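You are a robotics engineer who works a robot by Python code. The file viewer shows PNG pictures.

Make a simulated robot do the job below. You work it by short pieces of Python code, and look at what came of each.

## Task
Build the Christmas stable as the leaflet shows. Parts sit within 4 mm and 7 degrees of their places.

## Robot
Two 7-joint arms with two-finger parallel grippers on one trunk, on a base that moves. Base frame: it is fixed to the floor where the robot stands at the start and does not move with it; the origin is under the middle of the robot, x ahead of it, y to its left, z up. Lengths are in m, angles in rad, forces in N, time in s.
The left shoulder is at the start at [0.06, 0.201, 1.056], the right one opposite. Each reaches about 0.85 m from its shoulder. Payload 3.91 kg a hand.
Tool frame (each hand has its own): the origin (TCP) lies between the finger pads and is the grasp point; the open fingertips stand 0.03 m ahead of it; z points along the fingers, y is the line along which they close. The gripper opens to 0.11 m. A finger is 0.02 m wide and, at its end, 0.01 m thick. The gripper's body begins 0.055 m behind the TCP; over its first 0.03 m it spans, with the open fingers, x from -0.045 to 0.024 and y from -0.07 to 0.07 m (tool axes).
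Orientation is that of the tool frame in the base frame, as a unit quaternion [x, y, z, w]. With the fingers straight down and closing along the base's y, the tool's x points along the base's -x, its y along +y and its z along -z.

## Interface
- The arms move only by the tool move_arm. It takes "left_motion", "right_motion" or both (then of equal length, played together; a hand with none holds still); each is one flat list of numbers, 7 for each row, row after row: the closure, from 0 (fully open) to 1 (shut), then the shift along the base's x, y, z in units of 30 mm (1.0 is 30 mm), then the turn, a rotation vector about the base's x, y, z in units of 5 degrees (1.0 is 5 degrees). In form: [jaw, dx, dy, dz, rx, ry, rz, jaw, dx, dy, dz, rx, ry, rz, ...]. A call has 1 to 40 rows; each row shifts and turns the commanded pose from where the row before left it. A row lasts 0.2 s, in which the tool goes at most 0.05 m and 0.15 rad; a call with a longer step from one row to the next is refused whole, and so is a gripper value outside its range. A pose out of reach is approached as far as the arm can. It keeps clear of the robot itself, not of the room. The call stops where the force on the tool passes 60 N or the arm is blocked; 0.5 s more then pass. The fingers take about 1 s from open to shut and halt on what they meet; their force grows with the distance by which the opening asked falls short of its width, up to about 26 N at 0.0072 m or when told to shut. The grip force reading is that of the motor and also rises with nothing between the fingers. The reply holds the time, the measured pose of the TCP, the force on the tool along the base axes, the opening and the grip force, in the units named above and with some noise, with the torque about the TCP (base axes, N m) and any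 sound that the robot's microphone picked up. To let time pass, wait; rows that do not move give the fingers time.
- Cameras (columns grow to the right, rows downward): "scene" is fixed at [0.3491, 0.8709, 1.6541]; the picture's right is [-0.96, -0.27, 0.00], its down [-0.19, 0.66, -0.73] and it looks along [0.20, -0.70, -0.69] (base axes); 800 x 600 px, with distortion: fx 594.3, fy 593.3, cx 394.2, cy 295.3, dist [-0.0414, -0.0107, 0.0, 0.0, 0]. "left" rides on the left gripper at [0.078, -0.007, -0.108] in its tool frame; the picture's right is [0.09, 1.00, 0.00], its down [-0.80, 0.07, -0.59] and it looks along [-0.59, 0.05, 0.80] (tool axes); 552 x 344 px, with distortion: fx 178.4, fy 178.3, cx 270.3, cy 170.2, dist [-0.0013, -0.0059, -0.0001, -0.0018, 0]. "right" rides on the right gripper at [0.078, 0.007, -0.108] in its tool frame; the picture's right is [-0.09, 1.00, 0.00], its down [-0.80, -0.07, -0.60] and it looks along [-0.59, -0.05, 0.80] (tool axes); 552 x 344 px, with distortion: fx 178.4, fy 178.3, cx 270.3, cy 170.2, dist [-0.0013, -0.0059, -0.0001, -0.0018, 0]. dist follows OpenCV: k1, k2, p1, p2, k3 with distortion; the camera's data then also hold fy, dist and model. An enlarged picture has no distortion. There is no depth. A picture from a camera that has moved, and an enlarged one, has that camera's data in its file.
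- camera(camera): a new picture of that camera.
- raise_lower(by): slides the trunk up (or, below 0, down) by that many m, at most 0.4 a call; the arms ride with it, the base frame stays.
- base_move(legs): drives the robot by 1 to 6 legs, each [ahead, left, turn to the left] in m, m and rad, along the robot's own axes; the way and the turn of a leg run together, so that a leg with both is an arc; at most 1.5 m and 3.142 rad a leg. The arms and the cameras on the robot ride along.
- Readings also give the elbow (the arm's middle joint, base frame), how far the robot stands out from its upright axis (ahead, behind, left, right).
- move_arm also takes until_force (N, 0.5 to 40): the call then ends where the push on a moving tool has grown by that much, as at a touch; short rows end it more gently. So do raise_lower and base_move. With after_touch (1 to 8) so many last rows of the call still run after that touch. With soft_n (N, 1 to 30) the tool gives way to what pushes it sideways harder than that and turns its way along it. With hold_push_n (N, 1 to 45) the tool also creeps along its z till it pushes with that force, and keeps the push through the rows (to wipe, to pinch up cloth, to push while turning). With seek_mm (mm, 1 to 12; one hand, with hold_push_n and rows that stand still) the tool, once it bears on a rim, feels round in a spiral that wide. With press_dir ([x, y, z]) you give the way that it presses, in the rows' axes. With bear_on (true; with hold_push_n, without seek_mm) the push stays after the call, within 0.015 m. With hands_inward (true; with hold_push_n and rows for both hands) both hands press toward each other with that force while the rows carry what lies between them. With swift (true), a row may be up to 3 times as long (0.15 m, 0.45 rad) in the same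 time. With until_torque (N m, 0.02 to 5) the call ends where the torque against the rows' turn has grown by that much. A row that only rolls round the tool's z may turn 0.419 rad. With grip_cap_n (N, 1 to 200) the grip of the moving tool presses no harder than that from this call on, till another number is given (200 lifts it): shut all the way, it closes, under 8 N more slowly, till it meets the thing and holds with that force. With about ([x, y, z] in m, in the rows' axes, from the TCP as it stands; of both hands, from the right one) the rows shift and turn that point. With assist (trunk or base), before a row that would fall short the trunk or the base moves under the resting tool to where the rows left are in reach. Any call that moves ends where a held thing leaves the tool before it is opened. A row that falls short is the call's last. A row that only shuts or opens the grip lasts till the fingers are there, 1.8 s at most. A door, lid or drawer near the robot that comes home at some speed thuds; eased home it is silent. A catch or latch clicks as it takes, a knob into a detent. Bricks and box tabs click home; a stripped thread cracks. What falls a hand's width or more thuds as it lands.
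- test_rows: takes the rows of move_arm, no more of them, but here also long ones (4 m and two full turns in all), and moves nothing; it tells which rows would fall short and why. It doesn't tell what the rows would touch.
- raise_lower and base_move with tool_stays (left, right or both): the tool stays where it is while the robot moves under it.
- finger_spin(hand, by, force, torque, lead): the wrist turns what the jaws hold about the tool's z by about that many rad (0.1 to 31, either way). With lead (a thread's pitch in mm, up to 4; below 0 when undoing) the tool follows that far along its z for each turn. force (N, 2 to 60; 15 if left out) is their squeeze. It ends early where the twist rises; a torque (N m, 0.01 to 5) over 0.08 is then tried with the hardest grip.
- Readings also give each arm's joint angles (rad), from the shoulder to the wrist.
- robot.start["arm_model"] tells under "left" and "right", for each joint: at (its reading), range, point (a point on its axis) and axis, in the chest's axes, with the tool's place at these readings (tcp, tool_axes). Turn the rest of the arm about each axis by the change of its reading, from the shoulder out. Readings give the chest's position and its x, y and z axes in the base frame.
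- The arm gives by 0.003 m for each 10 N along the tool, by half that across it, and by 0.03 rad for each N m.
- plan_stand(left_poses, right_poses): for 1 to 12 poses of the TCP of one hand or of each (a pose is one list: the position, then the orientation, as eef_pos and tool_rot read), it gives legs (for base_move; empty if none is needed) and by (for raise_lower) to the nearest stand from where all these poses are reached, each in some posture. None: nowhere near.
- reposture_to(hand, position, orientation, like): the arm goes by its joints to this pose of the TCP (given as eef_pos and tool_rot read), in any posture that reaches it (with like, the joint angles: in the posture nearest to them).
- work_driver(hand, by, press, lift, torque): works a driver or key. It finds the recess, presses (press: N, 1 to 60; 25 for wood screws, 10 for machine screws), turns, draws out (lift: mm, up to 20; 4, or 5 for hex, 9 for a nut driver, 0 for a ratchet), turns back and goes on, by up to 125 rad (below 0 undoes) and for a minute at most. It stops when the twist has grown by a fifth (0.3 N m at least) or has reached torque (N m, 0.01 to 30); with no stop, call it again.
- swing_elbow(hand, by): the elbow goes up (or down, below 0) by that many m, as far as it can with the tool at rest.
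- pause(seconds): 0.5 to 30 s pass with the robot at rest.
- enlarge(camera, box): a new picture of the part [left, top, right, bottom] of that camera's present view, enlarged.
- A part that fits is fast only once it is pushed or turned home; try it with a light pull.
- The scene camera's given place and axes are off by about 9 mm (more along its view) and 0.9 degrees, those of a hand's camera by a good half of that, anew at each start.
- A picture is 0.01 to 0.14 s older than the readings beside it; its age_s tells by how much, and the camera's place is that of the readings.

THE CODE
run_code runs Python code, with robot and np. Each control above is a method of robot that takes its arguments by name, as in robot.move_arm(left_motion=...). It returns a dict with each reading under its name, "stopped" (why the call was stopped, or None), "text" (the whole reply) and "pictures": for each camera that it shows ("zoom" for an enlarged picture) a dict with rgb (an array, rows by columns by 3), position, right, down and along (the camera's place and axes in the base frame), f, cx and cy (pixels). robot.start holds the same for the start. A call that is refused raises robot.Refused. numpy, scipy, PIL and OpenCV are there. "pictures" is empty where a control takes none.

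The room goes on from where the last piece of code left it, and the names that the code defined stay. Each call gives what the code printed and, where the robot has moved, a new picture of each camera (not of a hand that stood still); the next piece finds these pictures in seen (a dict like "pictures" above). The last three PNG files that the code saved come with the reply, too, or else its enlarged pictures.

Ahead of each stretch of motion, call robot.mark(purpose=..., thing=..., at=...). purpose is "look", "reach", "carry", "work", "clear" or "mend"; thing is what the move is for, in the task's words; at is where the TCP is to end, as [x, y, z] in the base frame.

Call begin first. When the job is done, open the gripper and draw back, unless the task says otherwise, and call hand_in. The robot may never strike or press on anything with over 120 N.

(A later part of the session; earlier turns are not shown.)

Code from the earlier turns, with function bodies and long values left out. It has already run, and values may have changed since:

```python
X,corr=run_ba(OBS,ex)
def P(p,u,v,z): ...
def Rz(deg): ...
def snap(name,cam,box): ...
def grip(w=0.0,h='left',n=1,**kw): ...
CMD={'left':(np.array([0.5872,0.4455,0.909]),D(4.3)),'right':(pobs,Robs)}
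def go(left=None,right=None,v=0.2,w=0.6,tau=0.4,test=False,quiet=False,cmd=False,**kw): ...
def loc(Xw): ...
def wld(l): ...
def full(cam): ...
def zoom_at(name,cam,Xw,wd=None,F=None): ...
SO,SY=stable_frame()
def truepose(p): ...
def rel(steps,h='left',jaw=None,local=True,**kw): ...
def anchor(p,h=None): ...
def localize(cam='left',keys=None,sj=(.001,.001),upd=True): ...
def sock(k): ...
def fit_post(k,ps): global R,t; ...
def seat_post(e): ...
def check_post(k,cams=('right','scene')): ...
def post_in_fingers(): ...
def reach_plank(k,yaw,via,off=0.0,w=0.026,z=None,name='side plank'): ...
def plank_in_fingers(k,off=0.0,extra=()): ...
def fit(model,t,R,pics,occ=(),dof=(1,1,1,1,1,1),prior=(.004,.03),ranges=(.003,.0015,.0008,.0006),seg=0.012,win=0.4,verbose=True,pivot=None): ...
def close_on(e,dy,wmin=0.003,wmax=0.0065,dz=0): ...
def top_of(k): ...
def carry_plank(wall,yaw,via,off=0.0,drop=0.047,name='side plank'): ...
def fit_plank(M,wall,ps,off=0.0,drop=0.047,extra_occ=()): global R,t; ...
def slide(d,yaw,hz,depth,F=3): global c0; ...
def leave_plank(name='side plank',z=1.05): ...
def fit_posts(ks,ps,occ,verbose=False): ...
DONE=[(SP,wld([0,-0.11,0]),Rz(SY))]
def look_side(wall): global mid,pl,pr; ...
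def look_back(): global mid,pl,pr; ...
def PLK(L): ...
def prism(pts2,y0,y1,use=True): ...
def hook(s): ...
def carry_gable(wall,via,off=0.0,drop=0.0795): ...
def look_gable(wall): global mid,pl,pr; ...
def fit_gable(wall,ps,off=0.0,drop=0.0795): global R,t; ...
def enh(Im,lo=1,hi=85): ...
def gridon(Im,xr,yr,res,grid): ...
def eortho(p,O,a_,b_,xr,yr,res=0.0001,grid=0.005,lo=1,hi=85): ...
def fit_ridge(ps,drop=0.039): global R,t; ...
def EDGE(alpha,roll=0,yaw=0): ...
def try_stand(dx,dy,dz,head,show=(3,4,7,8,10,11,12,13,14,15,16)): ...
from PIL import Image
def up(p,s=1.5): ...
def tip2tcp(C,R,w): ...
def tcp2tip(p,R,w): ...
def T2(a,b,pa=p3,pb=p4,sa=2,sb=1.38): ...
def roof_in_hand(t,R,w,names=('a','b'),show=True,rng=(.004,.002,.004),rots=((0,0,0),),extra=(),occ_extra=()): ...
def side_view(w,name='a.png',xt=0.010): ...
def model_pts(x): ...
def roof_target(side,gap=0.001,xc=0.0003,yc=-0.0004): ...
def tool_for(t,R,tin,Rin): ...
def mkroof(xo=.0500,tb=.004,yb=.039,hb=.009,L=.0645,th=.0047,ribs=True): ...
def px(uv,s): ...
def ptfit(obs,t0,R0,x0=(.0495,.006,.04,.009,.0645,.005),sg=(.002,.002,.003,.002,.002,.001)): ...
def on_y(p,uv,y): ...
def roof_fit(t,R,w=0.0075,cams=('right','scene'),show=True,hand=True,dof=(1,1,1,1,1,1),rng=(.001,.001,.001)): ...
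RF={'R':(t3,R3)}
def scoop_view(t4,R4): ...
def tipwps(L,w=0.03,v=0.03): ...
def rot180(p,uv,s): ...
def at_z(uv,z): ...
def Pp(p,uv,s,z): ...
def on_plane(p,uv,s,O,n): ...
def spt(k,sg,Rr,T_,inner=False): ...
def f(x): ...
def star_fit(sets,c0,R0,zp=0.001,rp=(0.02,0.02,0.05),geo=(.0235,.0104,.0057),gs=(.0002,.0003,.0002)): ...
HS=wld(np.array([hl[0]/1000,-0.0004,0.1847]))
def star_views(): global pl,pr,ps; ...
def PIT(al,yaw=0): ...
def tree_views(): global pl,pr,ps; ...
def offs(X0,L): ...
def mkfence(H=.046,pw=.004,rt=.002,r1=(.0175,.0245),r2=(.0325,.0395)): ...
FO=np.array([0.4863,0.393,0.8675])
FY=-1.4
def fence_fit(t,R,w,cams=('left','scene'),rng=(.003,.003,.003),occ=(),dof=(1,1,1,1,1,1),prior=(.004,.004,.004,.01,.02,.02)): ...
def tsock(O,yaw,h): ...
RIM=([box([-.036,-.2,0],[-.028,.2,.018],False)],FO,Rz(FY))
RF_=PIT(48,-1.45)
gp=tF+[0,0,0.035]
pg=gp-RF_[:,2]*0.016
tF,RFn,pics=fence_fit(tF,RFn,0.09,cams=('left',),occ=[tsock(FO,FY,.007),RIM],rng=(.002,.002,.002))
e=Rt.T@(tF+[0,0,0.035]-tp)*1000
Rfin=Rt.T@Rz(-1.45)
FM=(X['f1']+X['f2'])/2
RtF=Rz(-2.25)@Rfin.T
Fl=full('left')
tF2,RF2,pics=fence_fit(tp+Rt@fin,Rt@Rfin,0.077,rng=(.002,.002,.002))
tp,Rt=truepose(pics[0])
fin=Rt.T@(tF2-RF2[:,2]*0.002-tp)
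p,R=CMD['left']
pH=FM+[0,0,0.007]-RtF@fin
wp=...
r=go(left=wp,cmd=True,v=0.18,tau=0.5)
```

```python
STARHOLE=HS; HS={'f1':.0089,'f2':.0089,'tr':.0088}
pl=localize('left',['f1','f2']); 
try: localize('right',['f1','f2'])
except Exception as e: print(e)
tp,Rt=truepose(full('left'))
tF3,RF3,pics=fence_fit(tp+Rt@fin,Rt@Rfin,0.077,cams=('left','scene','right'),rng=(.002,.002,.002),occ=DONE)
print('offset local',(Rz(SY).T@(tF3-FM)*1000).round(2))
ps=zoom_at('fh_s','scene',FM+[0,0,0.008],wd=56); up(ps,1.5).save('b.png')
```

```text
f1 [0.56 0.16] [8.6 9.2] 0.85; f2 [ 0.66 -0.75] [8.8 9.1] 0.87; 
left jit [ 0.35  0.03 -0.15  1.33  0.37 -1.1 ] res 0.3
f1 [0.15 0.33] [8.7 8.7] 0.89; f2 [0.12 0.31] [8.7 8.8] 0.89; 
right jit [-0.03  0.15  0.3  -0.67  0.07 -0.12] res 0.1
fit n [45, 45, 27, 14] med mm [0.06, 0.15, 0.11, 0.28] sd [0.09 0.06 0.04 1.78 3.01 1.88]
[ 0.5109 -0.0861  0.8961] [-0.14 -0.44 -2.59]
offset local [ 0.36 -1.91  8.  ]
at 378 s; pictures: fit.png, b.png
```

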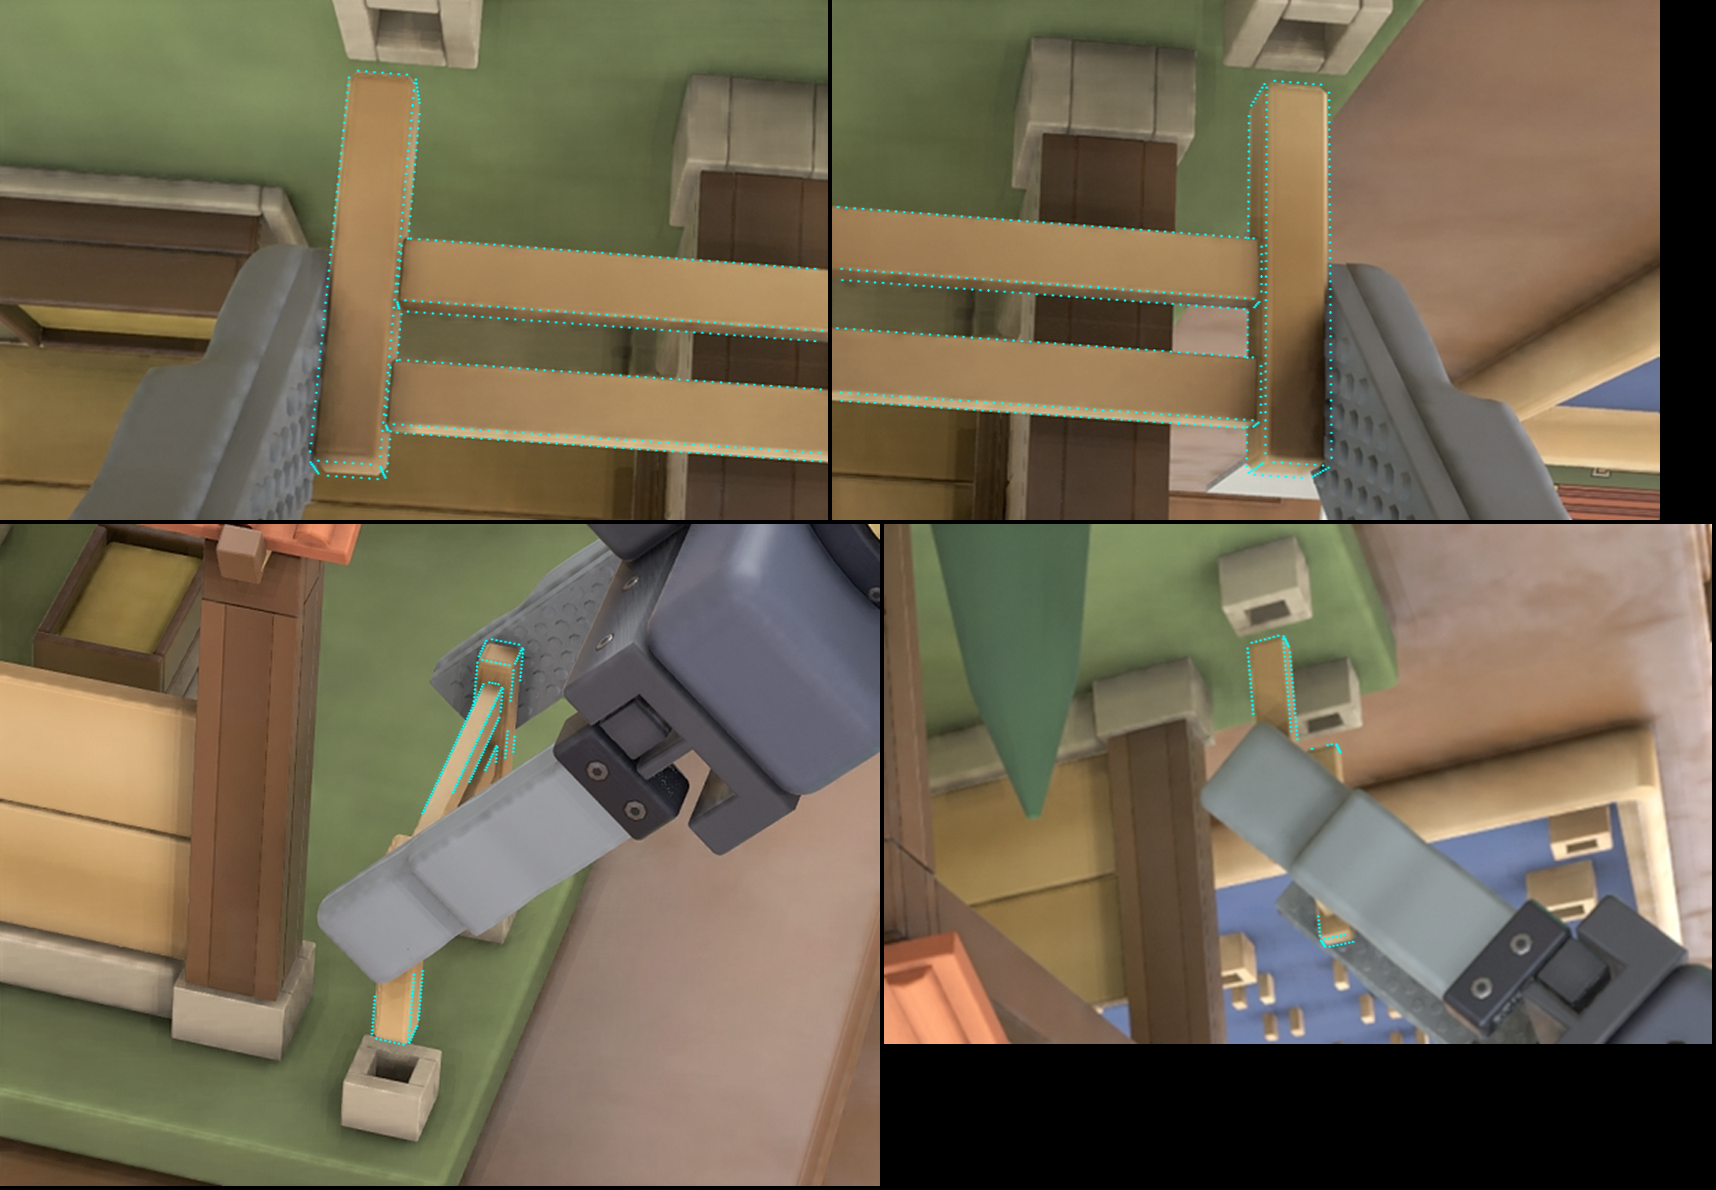

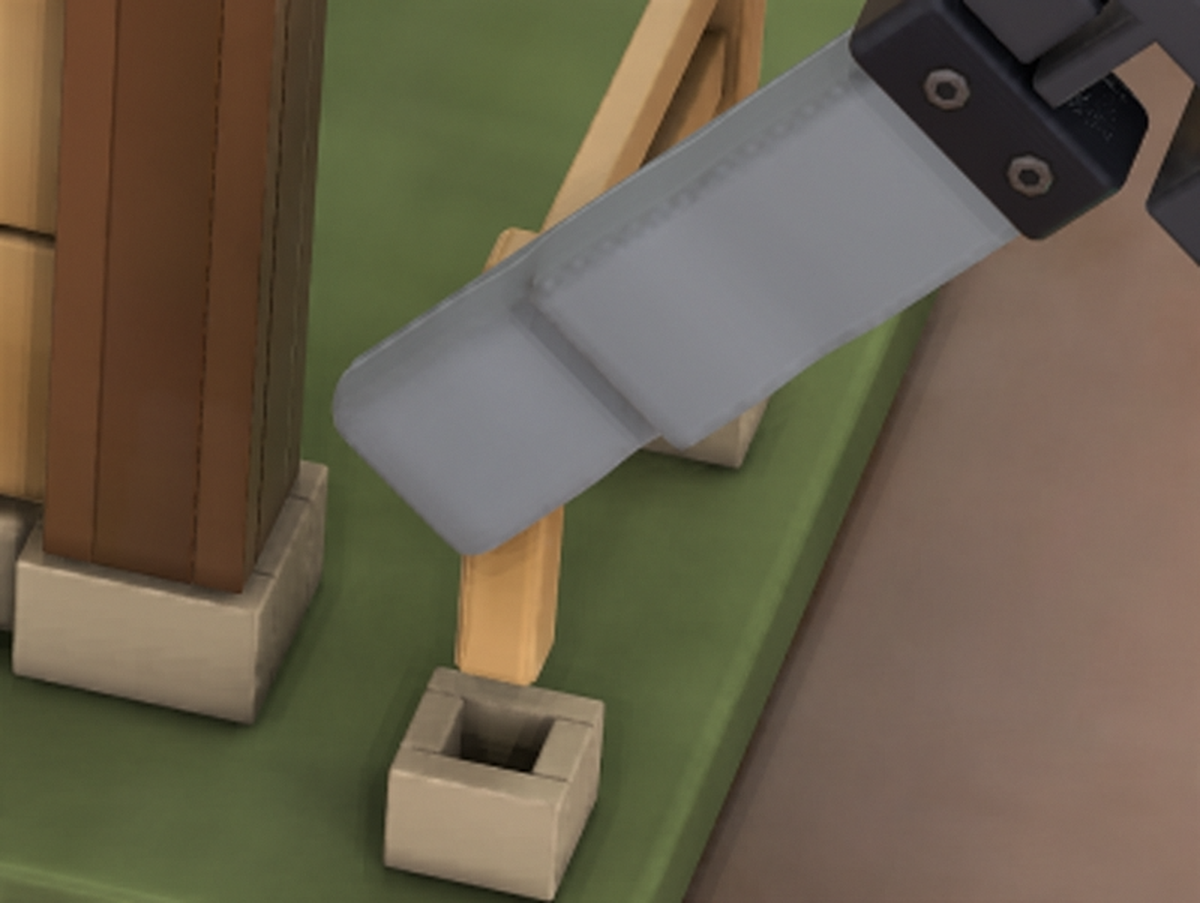

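```python
r=rel([(-0.1,1.0,-1.3,0,0.15,0.18),(0,0.75,-2,0,0.15,0.17),(0,0,-2),(0,0,-1.5),(0,0,-1.2),(0,0,-1.2),(0,0,-1.8),(0,0,-2.5),(0,0,-2.2),(0,0,-1.8),(0,0,-1.2),(0,0,-0.9),(0,0,-0.7),(0,0,-0.5)],until_force=3)
tF4,RF4,pics=fence_fit(FM+[0,0,-0.012],Rz(-2.25),0.077,cams=('scene','right'),rng=(.001,.001,.002),occ=DONE+[tsock(FM+[0,0,-0.012],-2.25,.012)])
print('offset local',(Rz(SY).T@(tF4-FM)*1000).round(2))
pl=zoom_at('fh_l','left',FM+[0,0,0.012],wd=170); up(pl,2).rotate(180).save('a.png')
```

```text
t=381.3 stopped=stopped in row 14 (left hand): the force on the tool changed by as much as was asked; the commanded pose now lies on the row's line, as far along as the tool got
 left p=[ 0.4988 -0.0841  0.9265] rpy=[  0.28 -42.19  -2.32] F=[0.3, 1.2, 1.4] T=[0.04, -0.04, 0.02] w=0.0769 g=25.9 | stopped in row 14 (left hand): the force on the tool changed by as much as was asked; the commanded pose now lies on the row's line, as far along as the tool got
  moved [ -0.3   2.3 -18.9]
fit n [24, 9] med mm [0.1, 0.34] sd [0.27 0.28 0.19 7.97 6.81 3.54]
[ 0.5105 -0.084   0.876 ] [-0.22 -0.17 -2.26]
offset local [ -0.17   0.19 -12.15]
at 381 s; pictures: scene, left, fit.png, a.png
```

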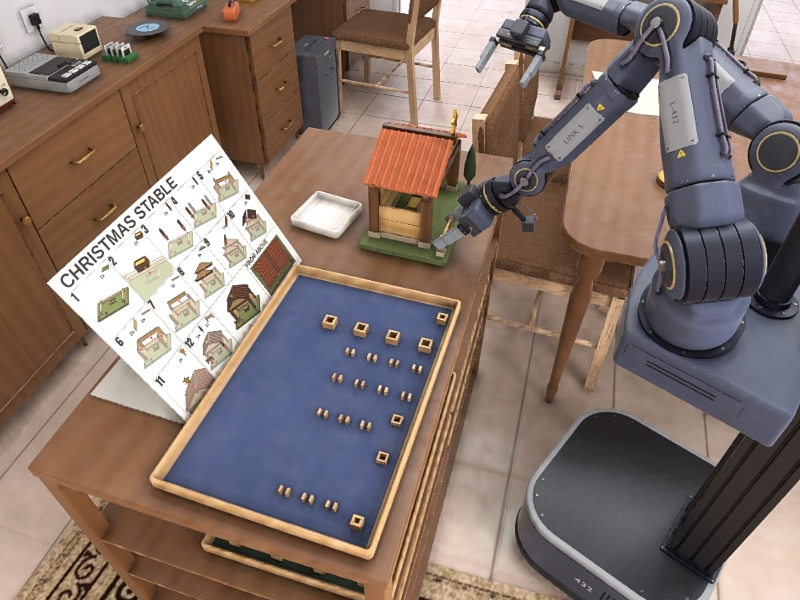

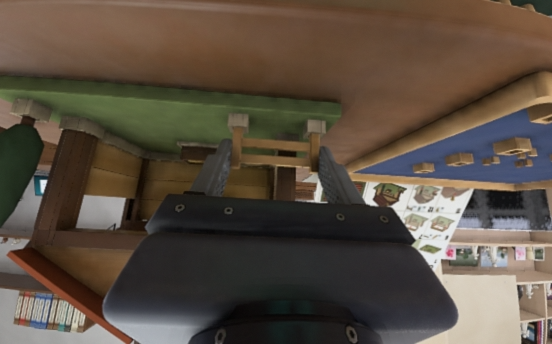

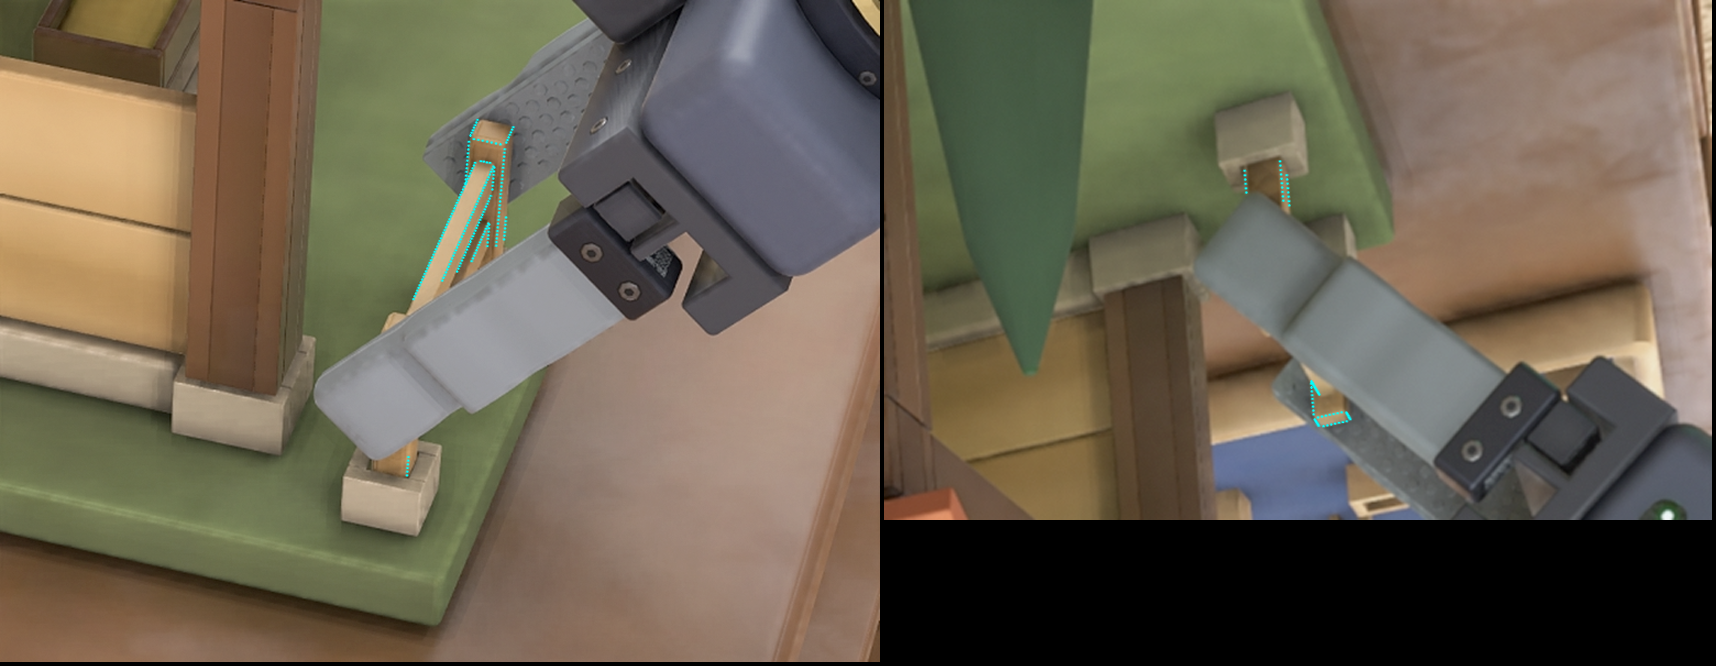

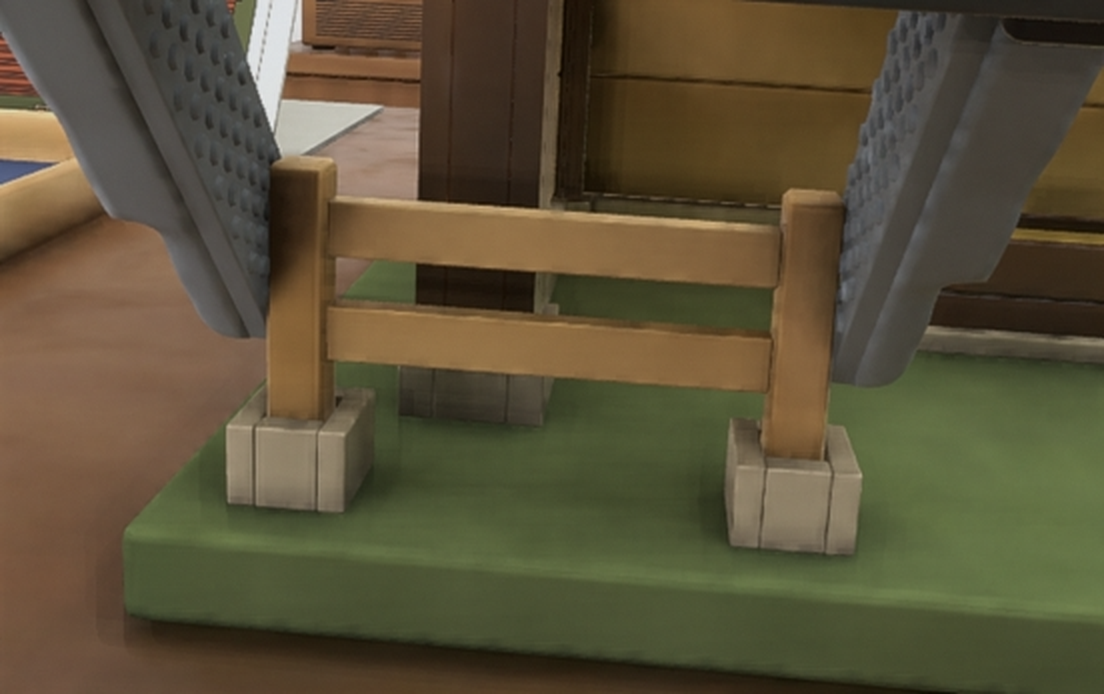

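```python
p,R=CMD['left']; pe=np.array([0.385,-0.10,1.07])
wp=[(p-R[:,2]*0.035,None,0.1,0.08),(pe,None,0.11,0.16)]
go(left=wp,cmd=True,test=True)
robot.mark(purpose='clear',thing='fence',at=[float(x) for x in pe])
r=grip(0.097)
r=go(left=wp,cmd=True,tau=0.4)
Fl=full('left'); Fs=full('scene'); Fr=full('right')
pl=zoom_at('end_l','left',wld([-0.06,0,0.07]),wd=230,F=Fl); up(pl,2.2).rotate(180).save('a.png')
ps=zoom_at('end_s','scene',wld([-0.02,0,0.09]),wd=215,F=Fs); up(ps,1.5).save('b.png')
pr=zoom_at('end_r','right',wld([-0.02,-0.03,0.09]),wd=250,F=Fr); up(pr,2.2).rotate(180).save('c.png')
```

```text
9 every row is in reach
t=382.3 stopped=None
 left p=[ 0.4988 -0.084   0.9268] rpy=[  0.48 -42.08  -2.52] F=[-0.4, -0.5, 0.6] T=[0.0, 0.04, 0.02] w=0.0972 g=0.2 | meanF [[0.61, -0.01, 0.42]]
t=386.1 stopped=None
 left p=[ 0.3846 -0.1     1.0707] rpy=[  0.22 -42.09  -2.17] F=[0.5, -0.1, 0.0] T=[-0.02, 0.01, -0.01] w=0.1079 g=0.1
at 386 s; pictures: scene, left, a.png, b.png, c.png
```

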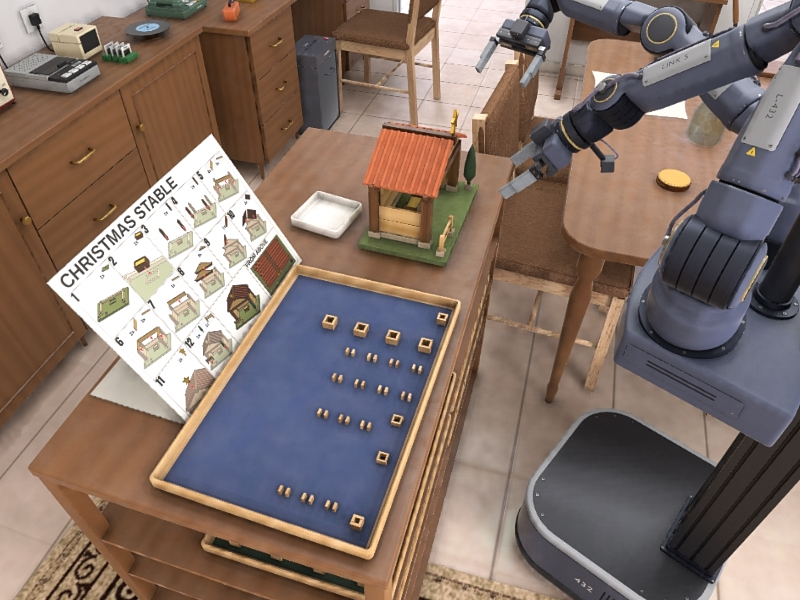

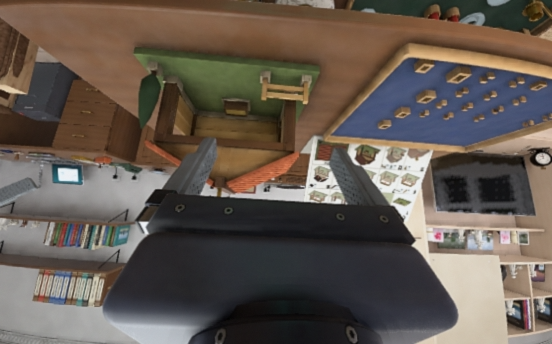

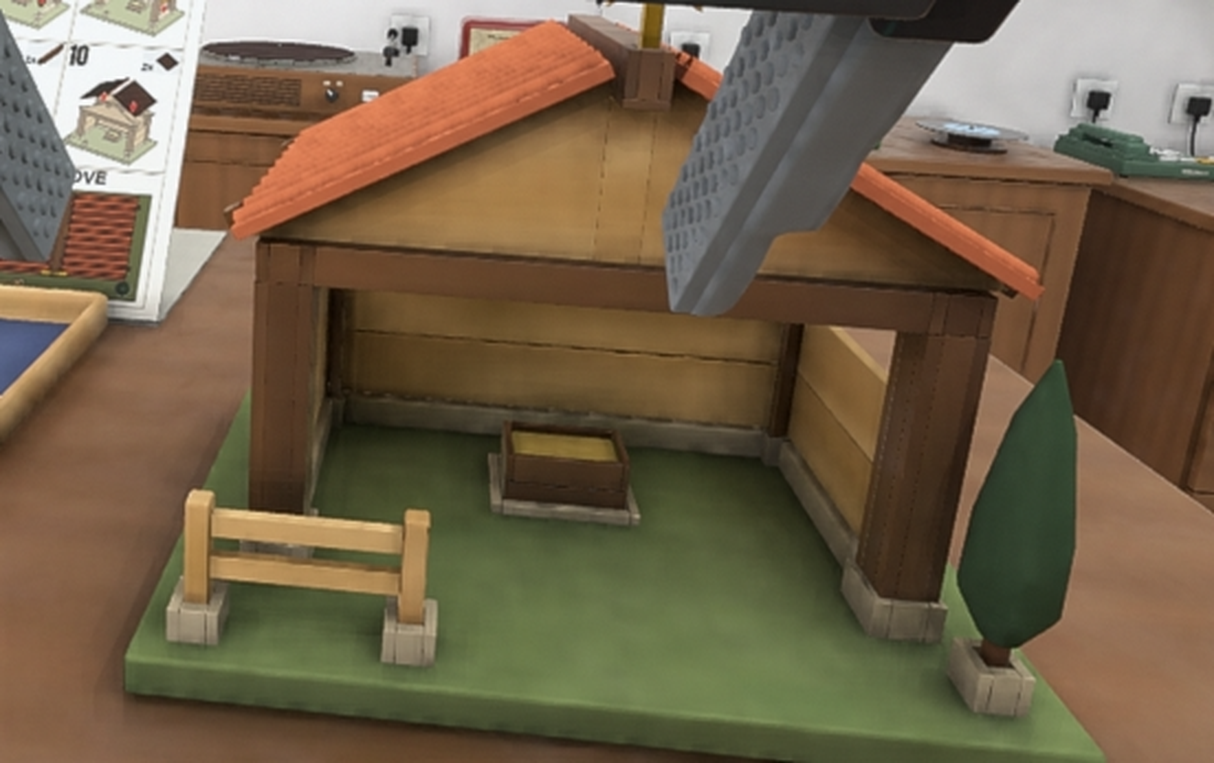

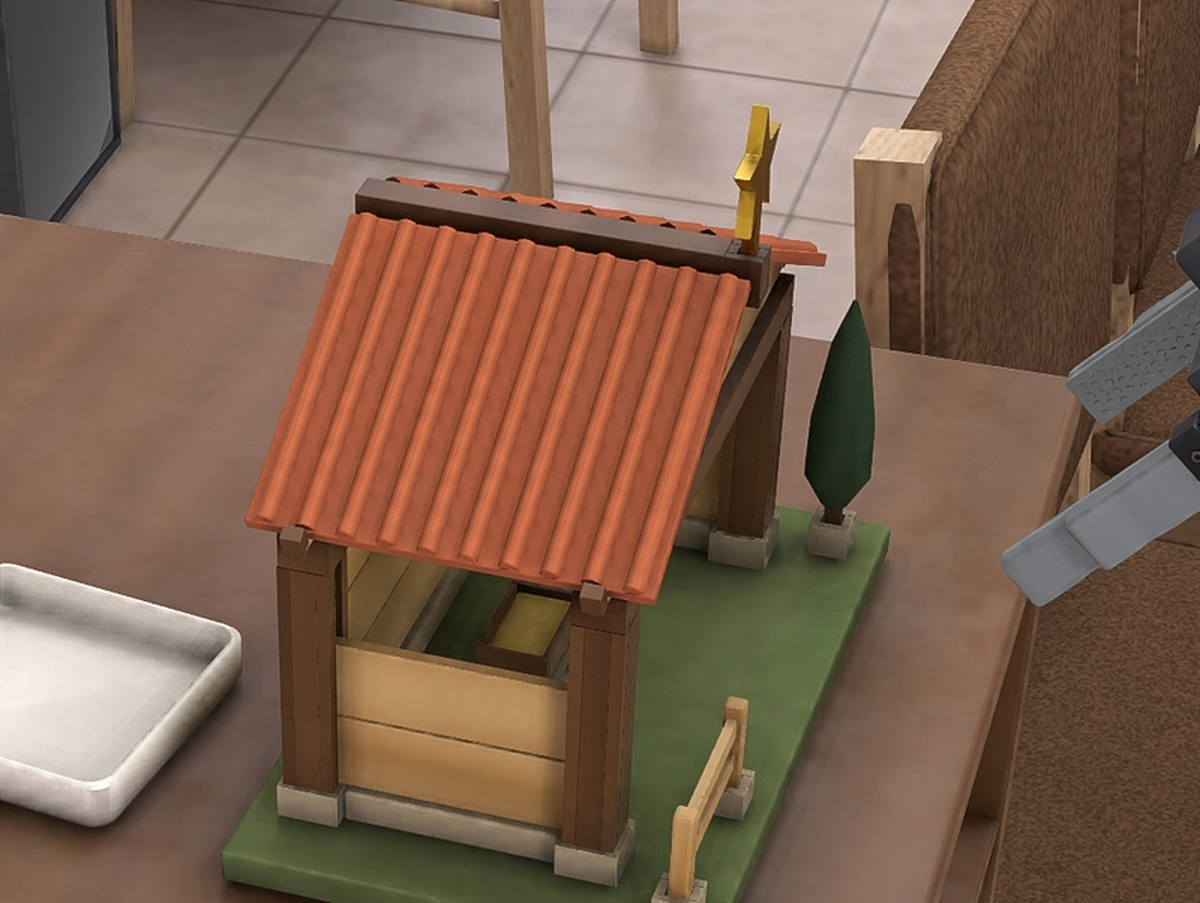

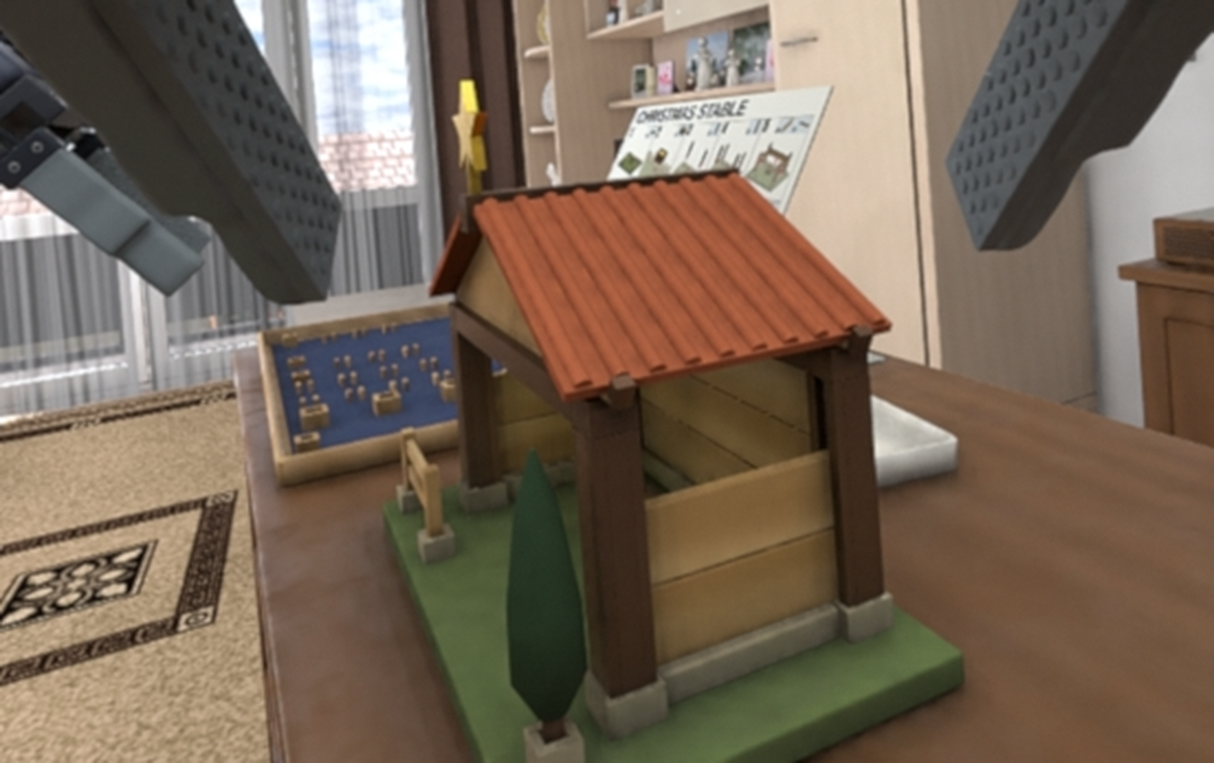

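```python
D0=DONE[:]; 
for k in ('R','L'):
    DONE[:]=[d for d in D0 if d[1] is not RF[k][0]]
    roof_fit(*RF[k],hand=False,show=False)
DONE[:]=D0
tF5,RF5,pics=fence_fit(tF4,RF4,0.108,cams=('scene','right'),rng=(.001,.001,.001),occ=DONE+[tsock(FM+[0,0,-0.012],-2.25,.012)]); print('fence',(Rz(SY).T@(tF5-FM)*1000).round(1))
# tree tip and star top, scene + right
print('tree tip',(Rz(SY).T@(T2((856,299),tuple(np.array([1213,762])-(532,448)),ps,pr,1.5,2.2)[0]/1000-X['tr'])*1000).round(1))
print('star top',(loc(T2((761,105),tuple(np.array([1213,762])-(467,81)),ps,pr,1.5,2.2)[0]/1000)*1000).round(1))
F0=robot.start['pictures']['scene']['rgb']; F1=Fs['rgb']
both=np.concatenate([F0[120:580,20:500],F1[120:580,20:500]],1); Image.fromarray(both).resize((1728,828),Image.LANCZOS).save('a.png')
for nm,a_,b_,z in (('tray far-left corner',(157,486),(150,478),0.885),('leaflet top-left',(53,287),(48,283),1.07),('leaflet foot',(94,398),(91,394),0.864)):
    print(nm,(np.linalg.norm(P(Fs,*a_,z)-P(Fs,*b_,z))*1000).round(0),'mm')
p=snap('lf13','scene',[210,250,300,335]); up(p,1.2).save('b.png')
```

```text
fit n [51, 42, 22, 4] med mm [0.11, 0.11, 0.21, 0.1] sd [0.1  0.17 0.06 1.3  1.19 1.52]
roof world [ 0.5966 -0.2514  1.0389] local [ -0.44 -68.57 148.68] rpy [28.56 -0.02  0.36]
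fit n [22, 22, 51, 39] med mm [0.25, 0.15, 0.08, 0.08] sd [0.07 0.17 0.1  1.72 1.85 1.52]
roof world [ 0.6019 -0.1152  1.0391] local [ -0.59  67.72 148.96] rpy [-27.7    0.    -0.04]
fit n [50, 48] med mm [0.13, 0.13] sd [0.12 0.18 0.1  3.   3.45 1.22]
[ 0.5106 -0.084   0.876 ] [-0.08 -0.31 -2.21]
fence [ -0.1   0.2 -12.1]
tree tip [  0.3  -1.1 101.2]
star top [-71.5  -1.2 238.3]
tray far-left corner 18.0 mm
leaflet top-left 14.0 mm
leaflet foot 11.0 mm
at 386 s; pictures: fit.png, a.png, b.png
```

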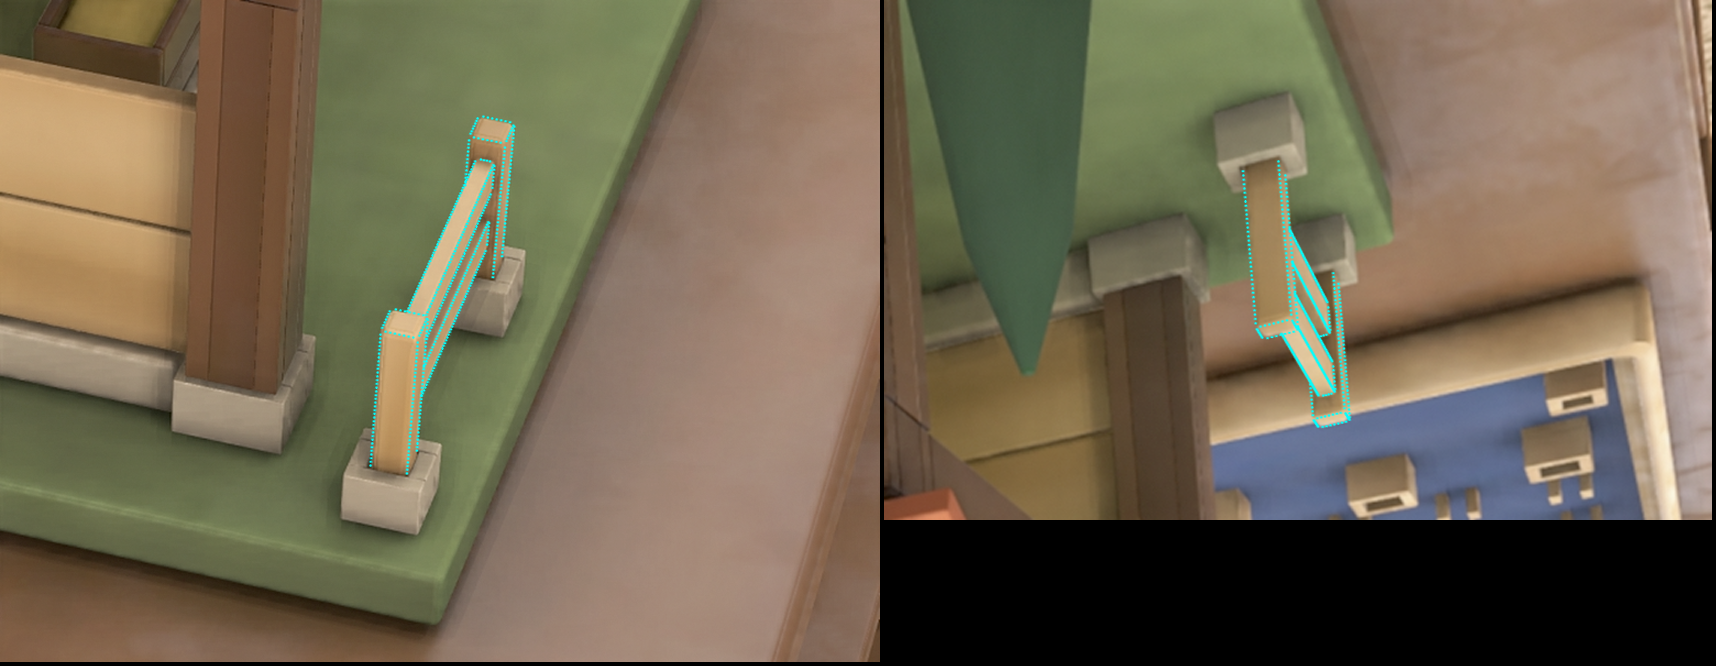

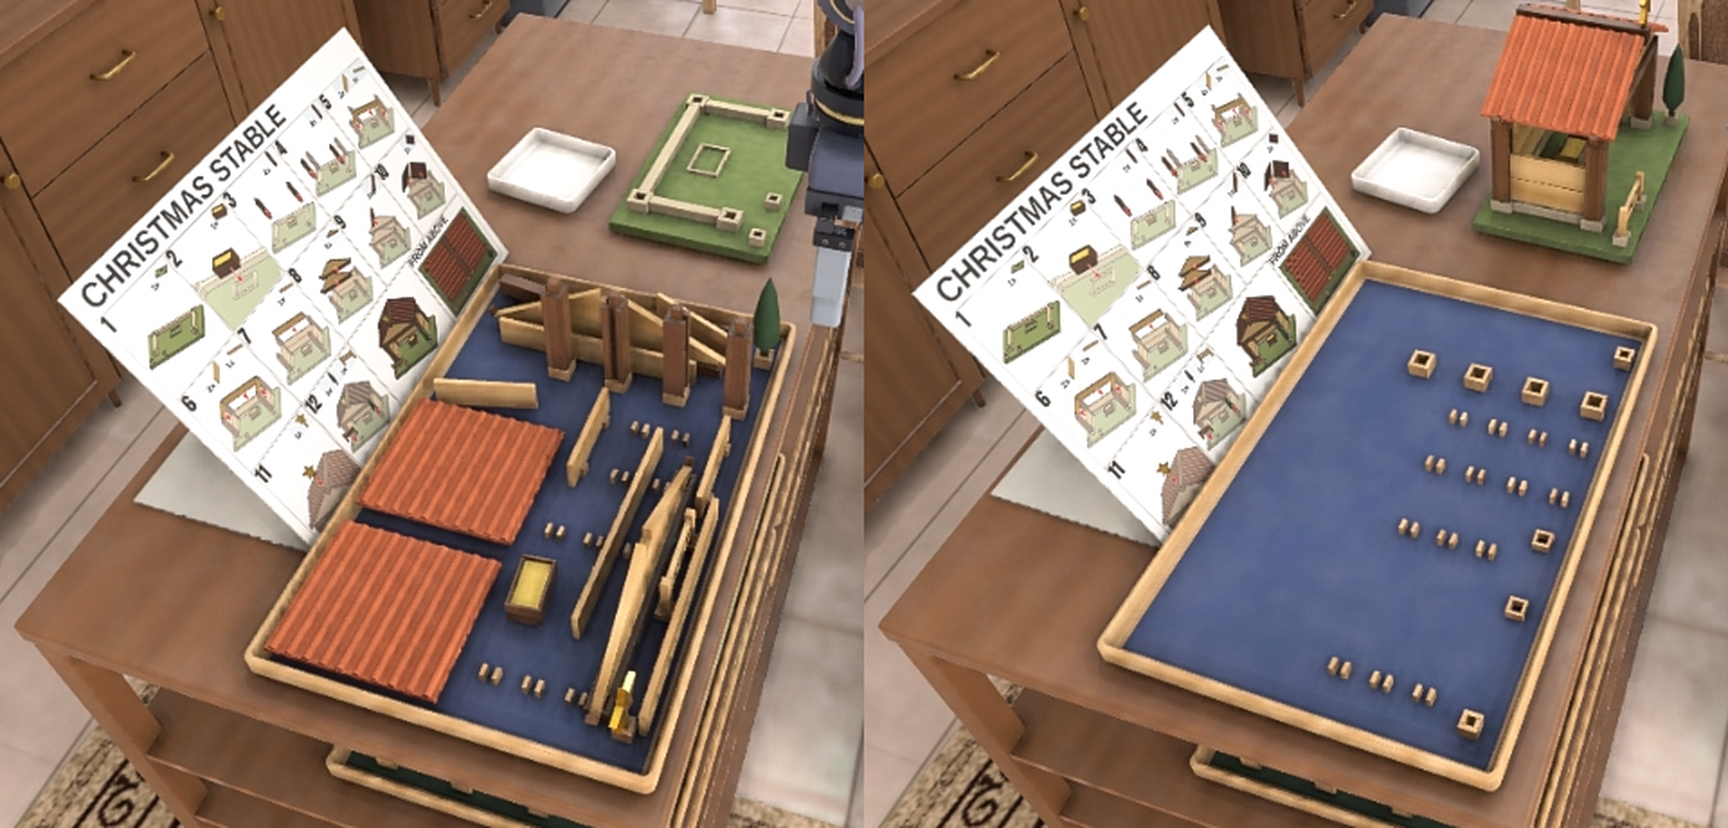

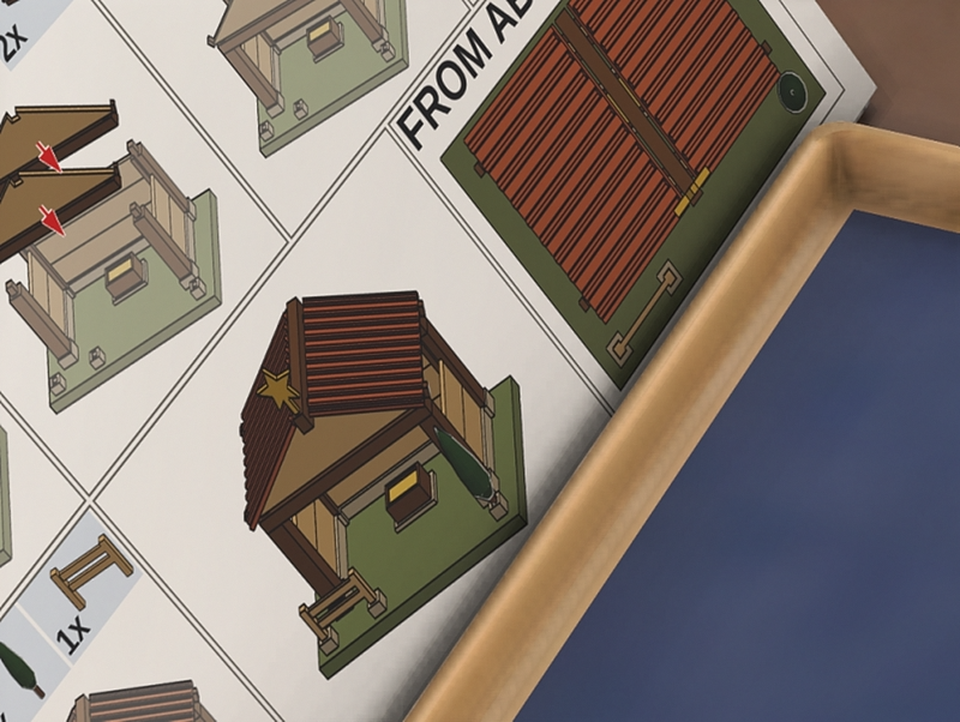

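Request:
hand_in()

```text
Handed in.
```

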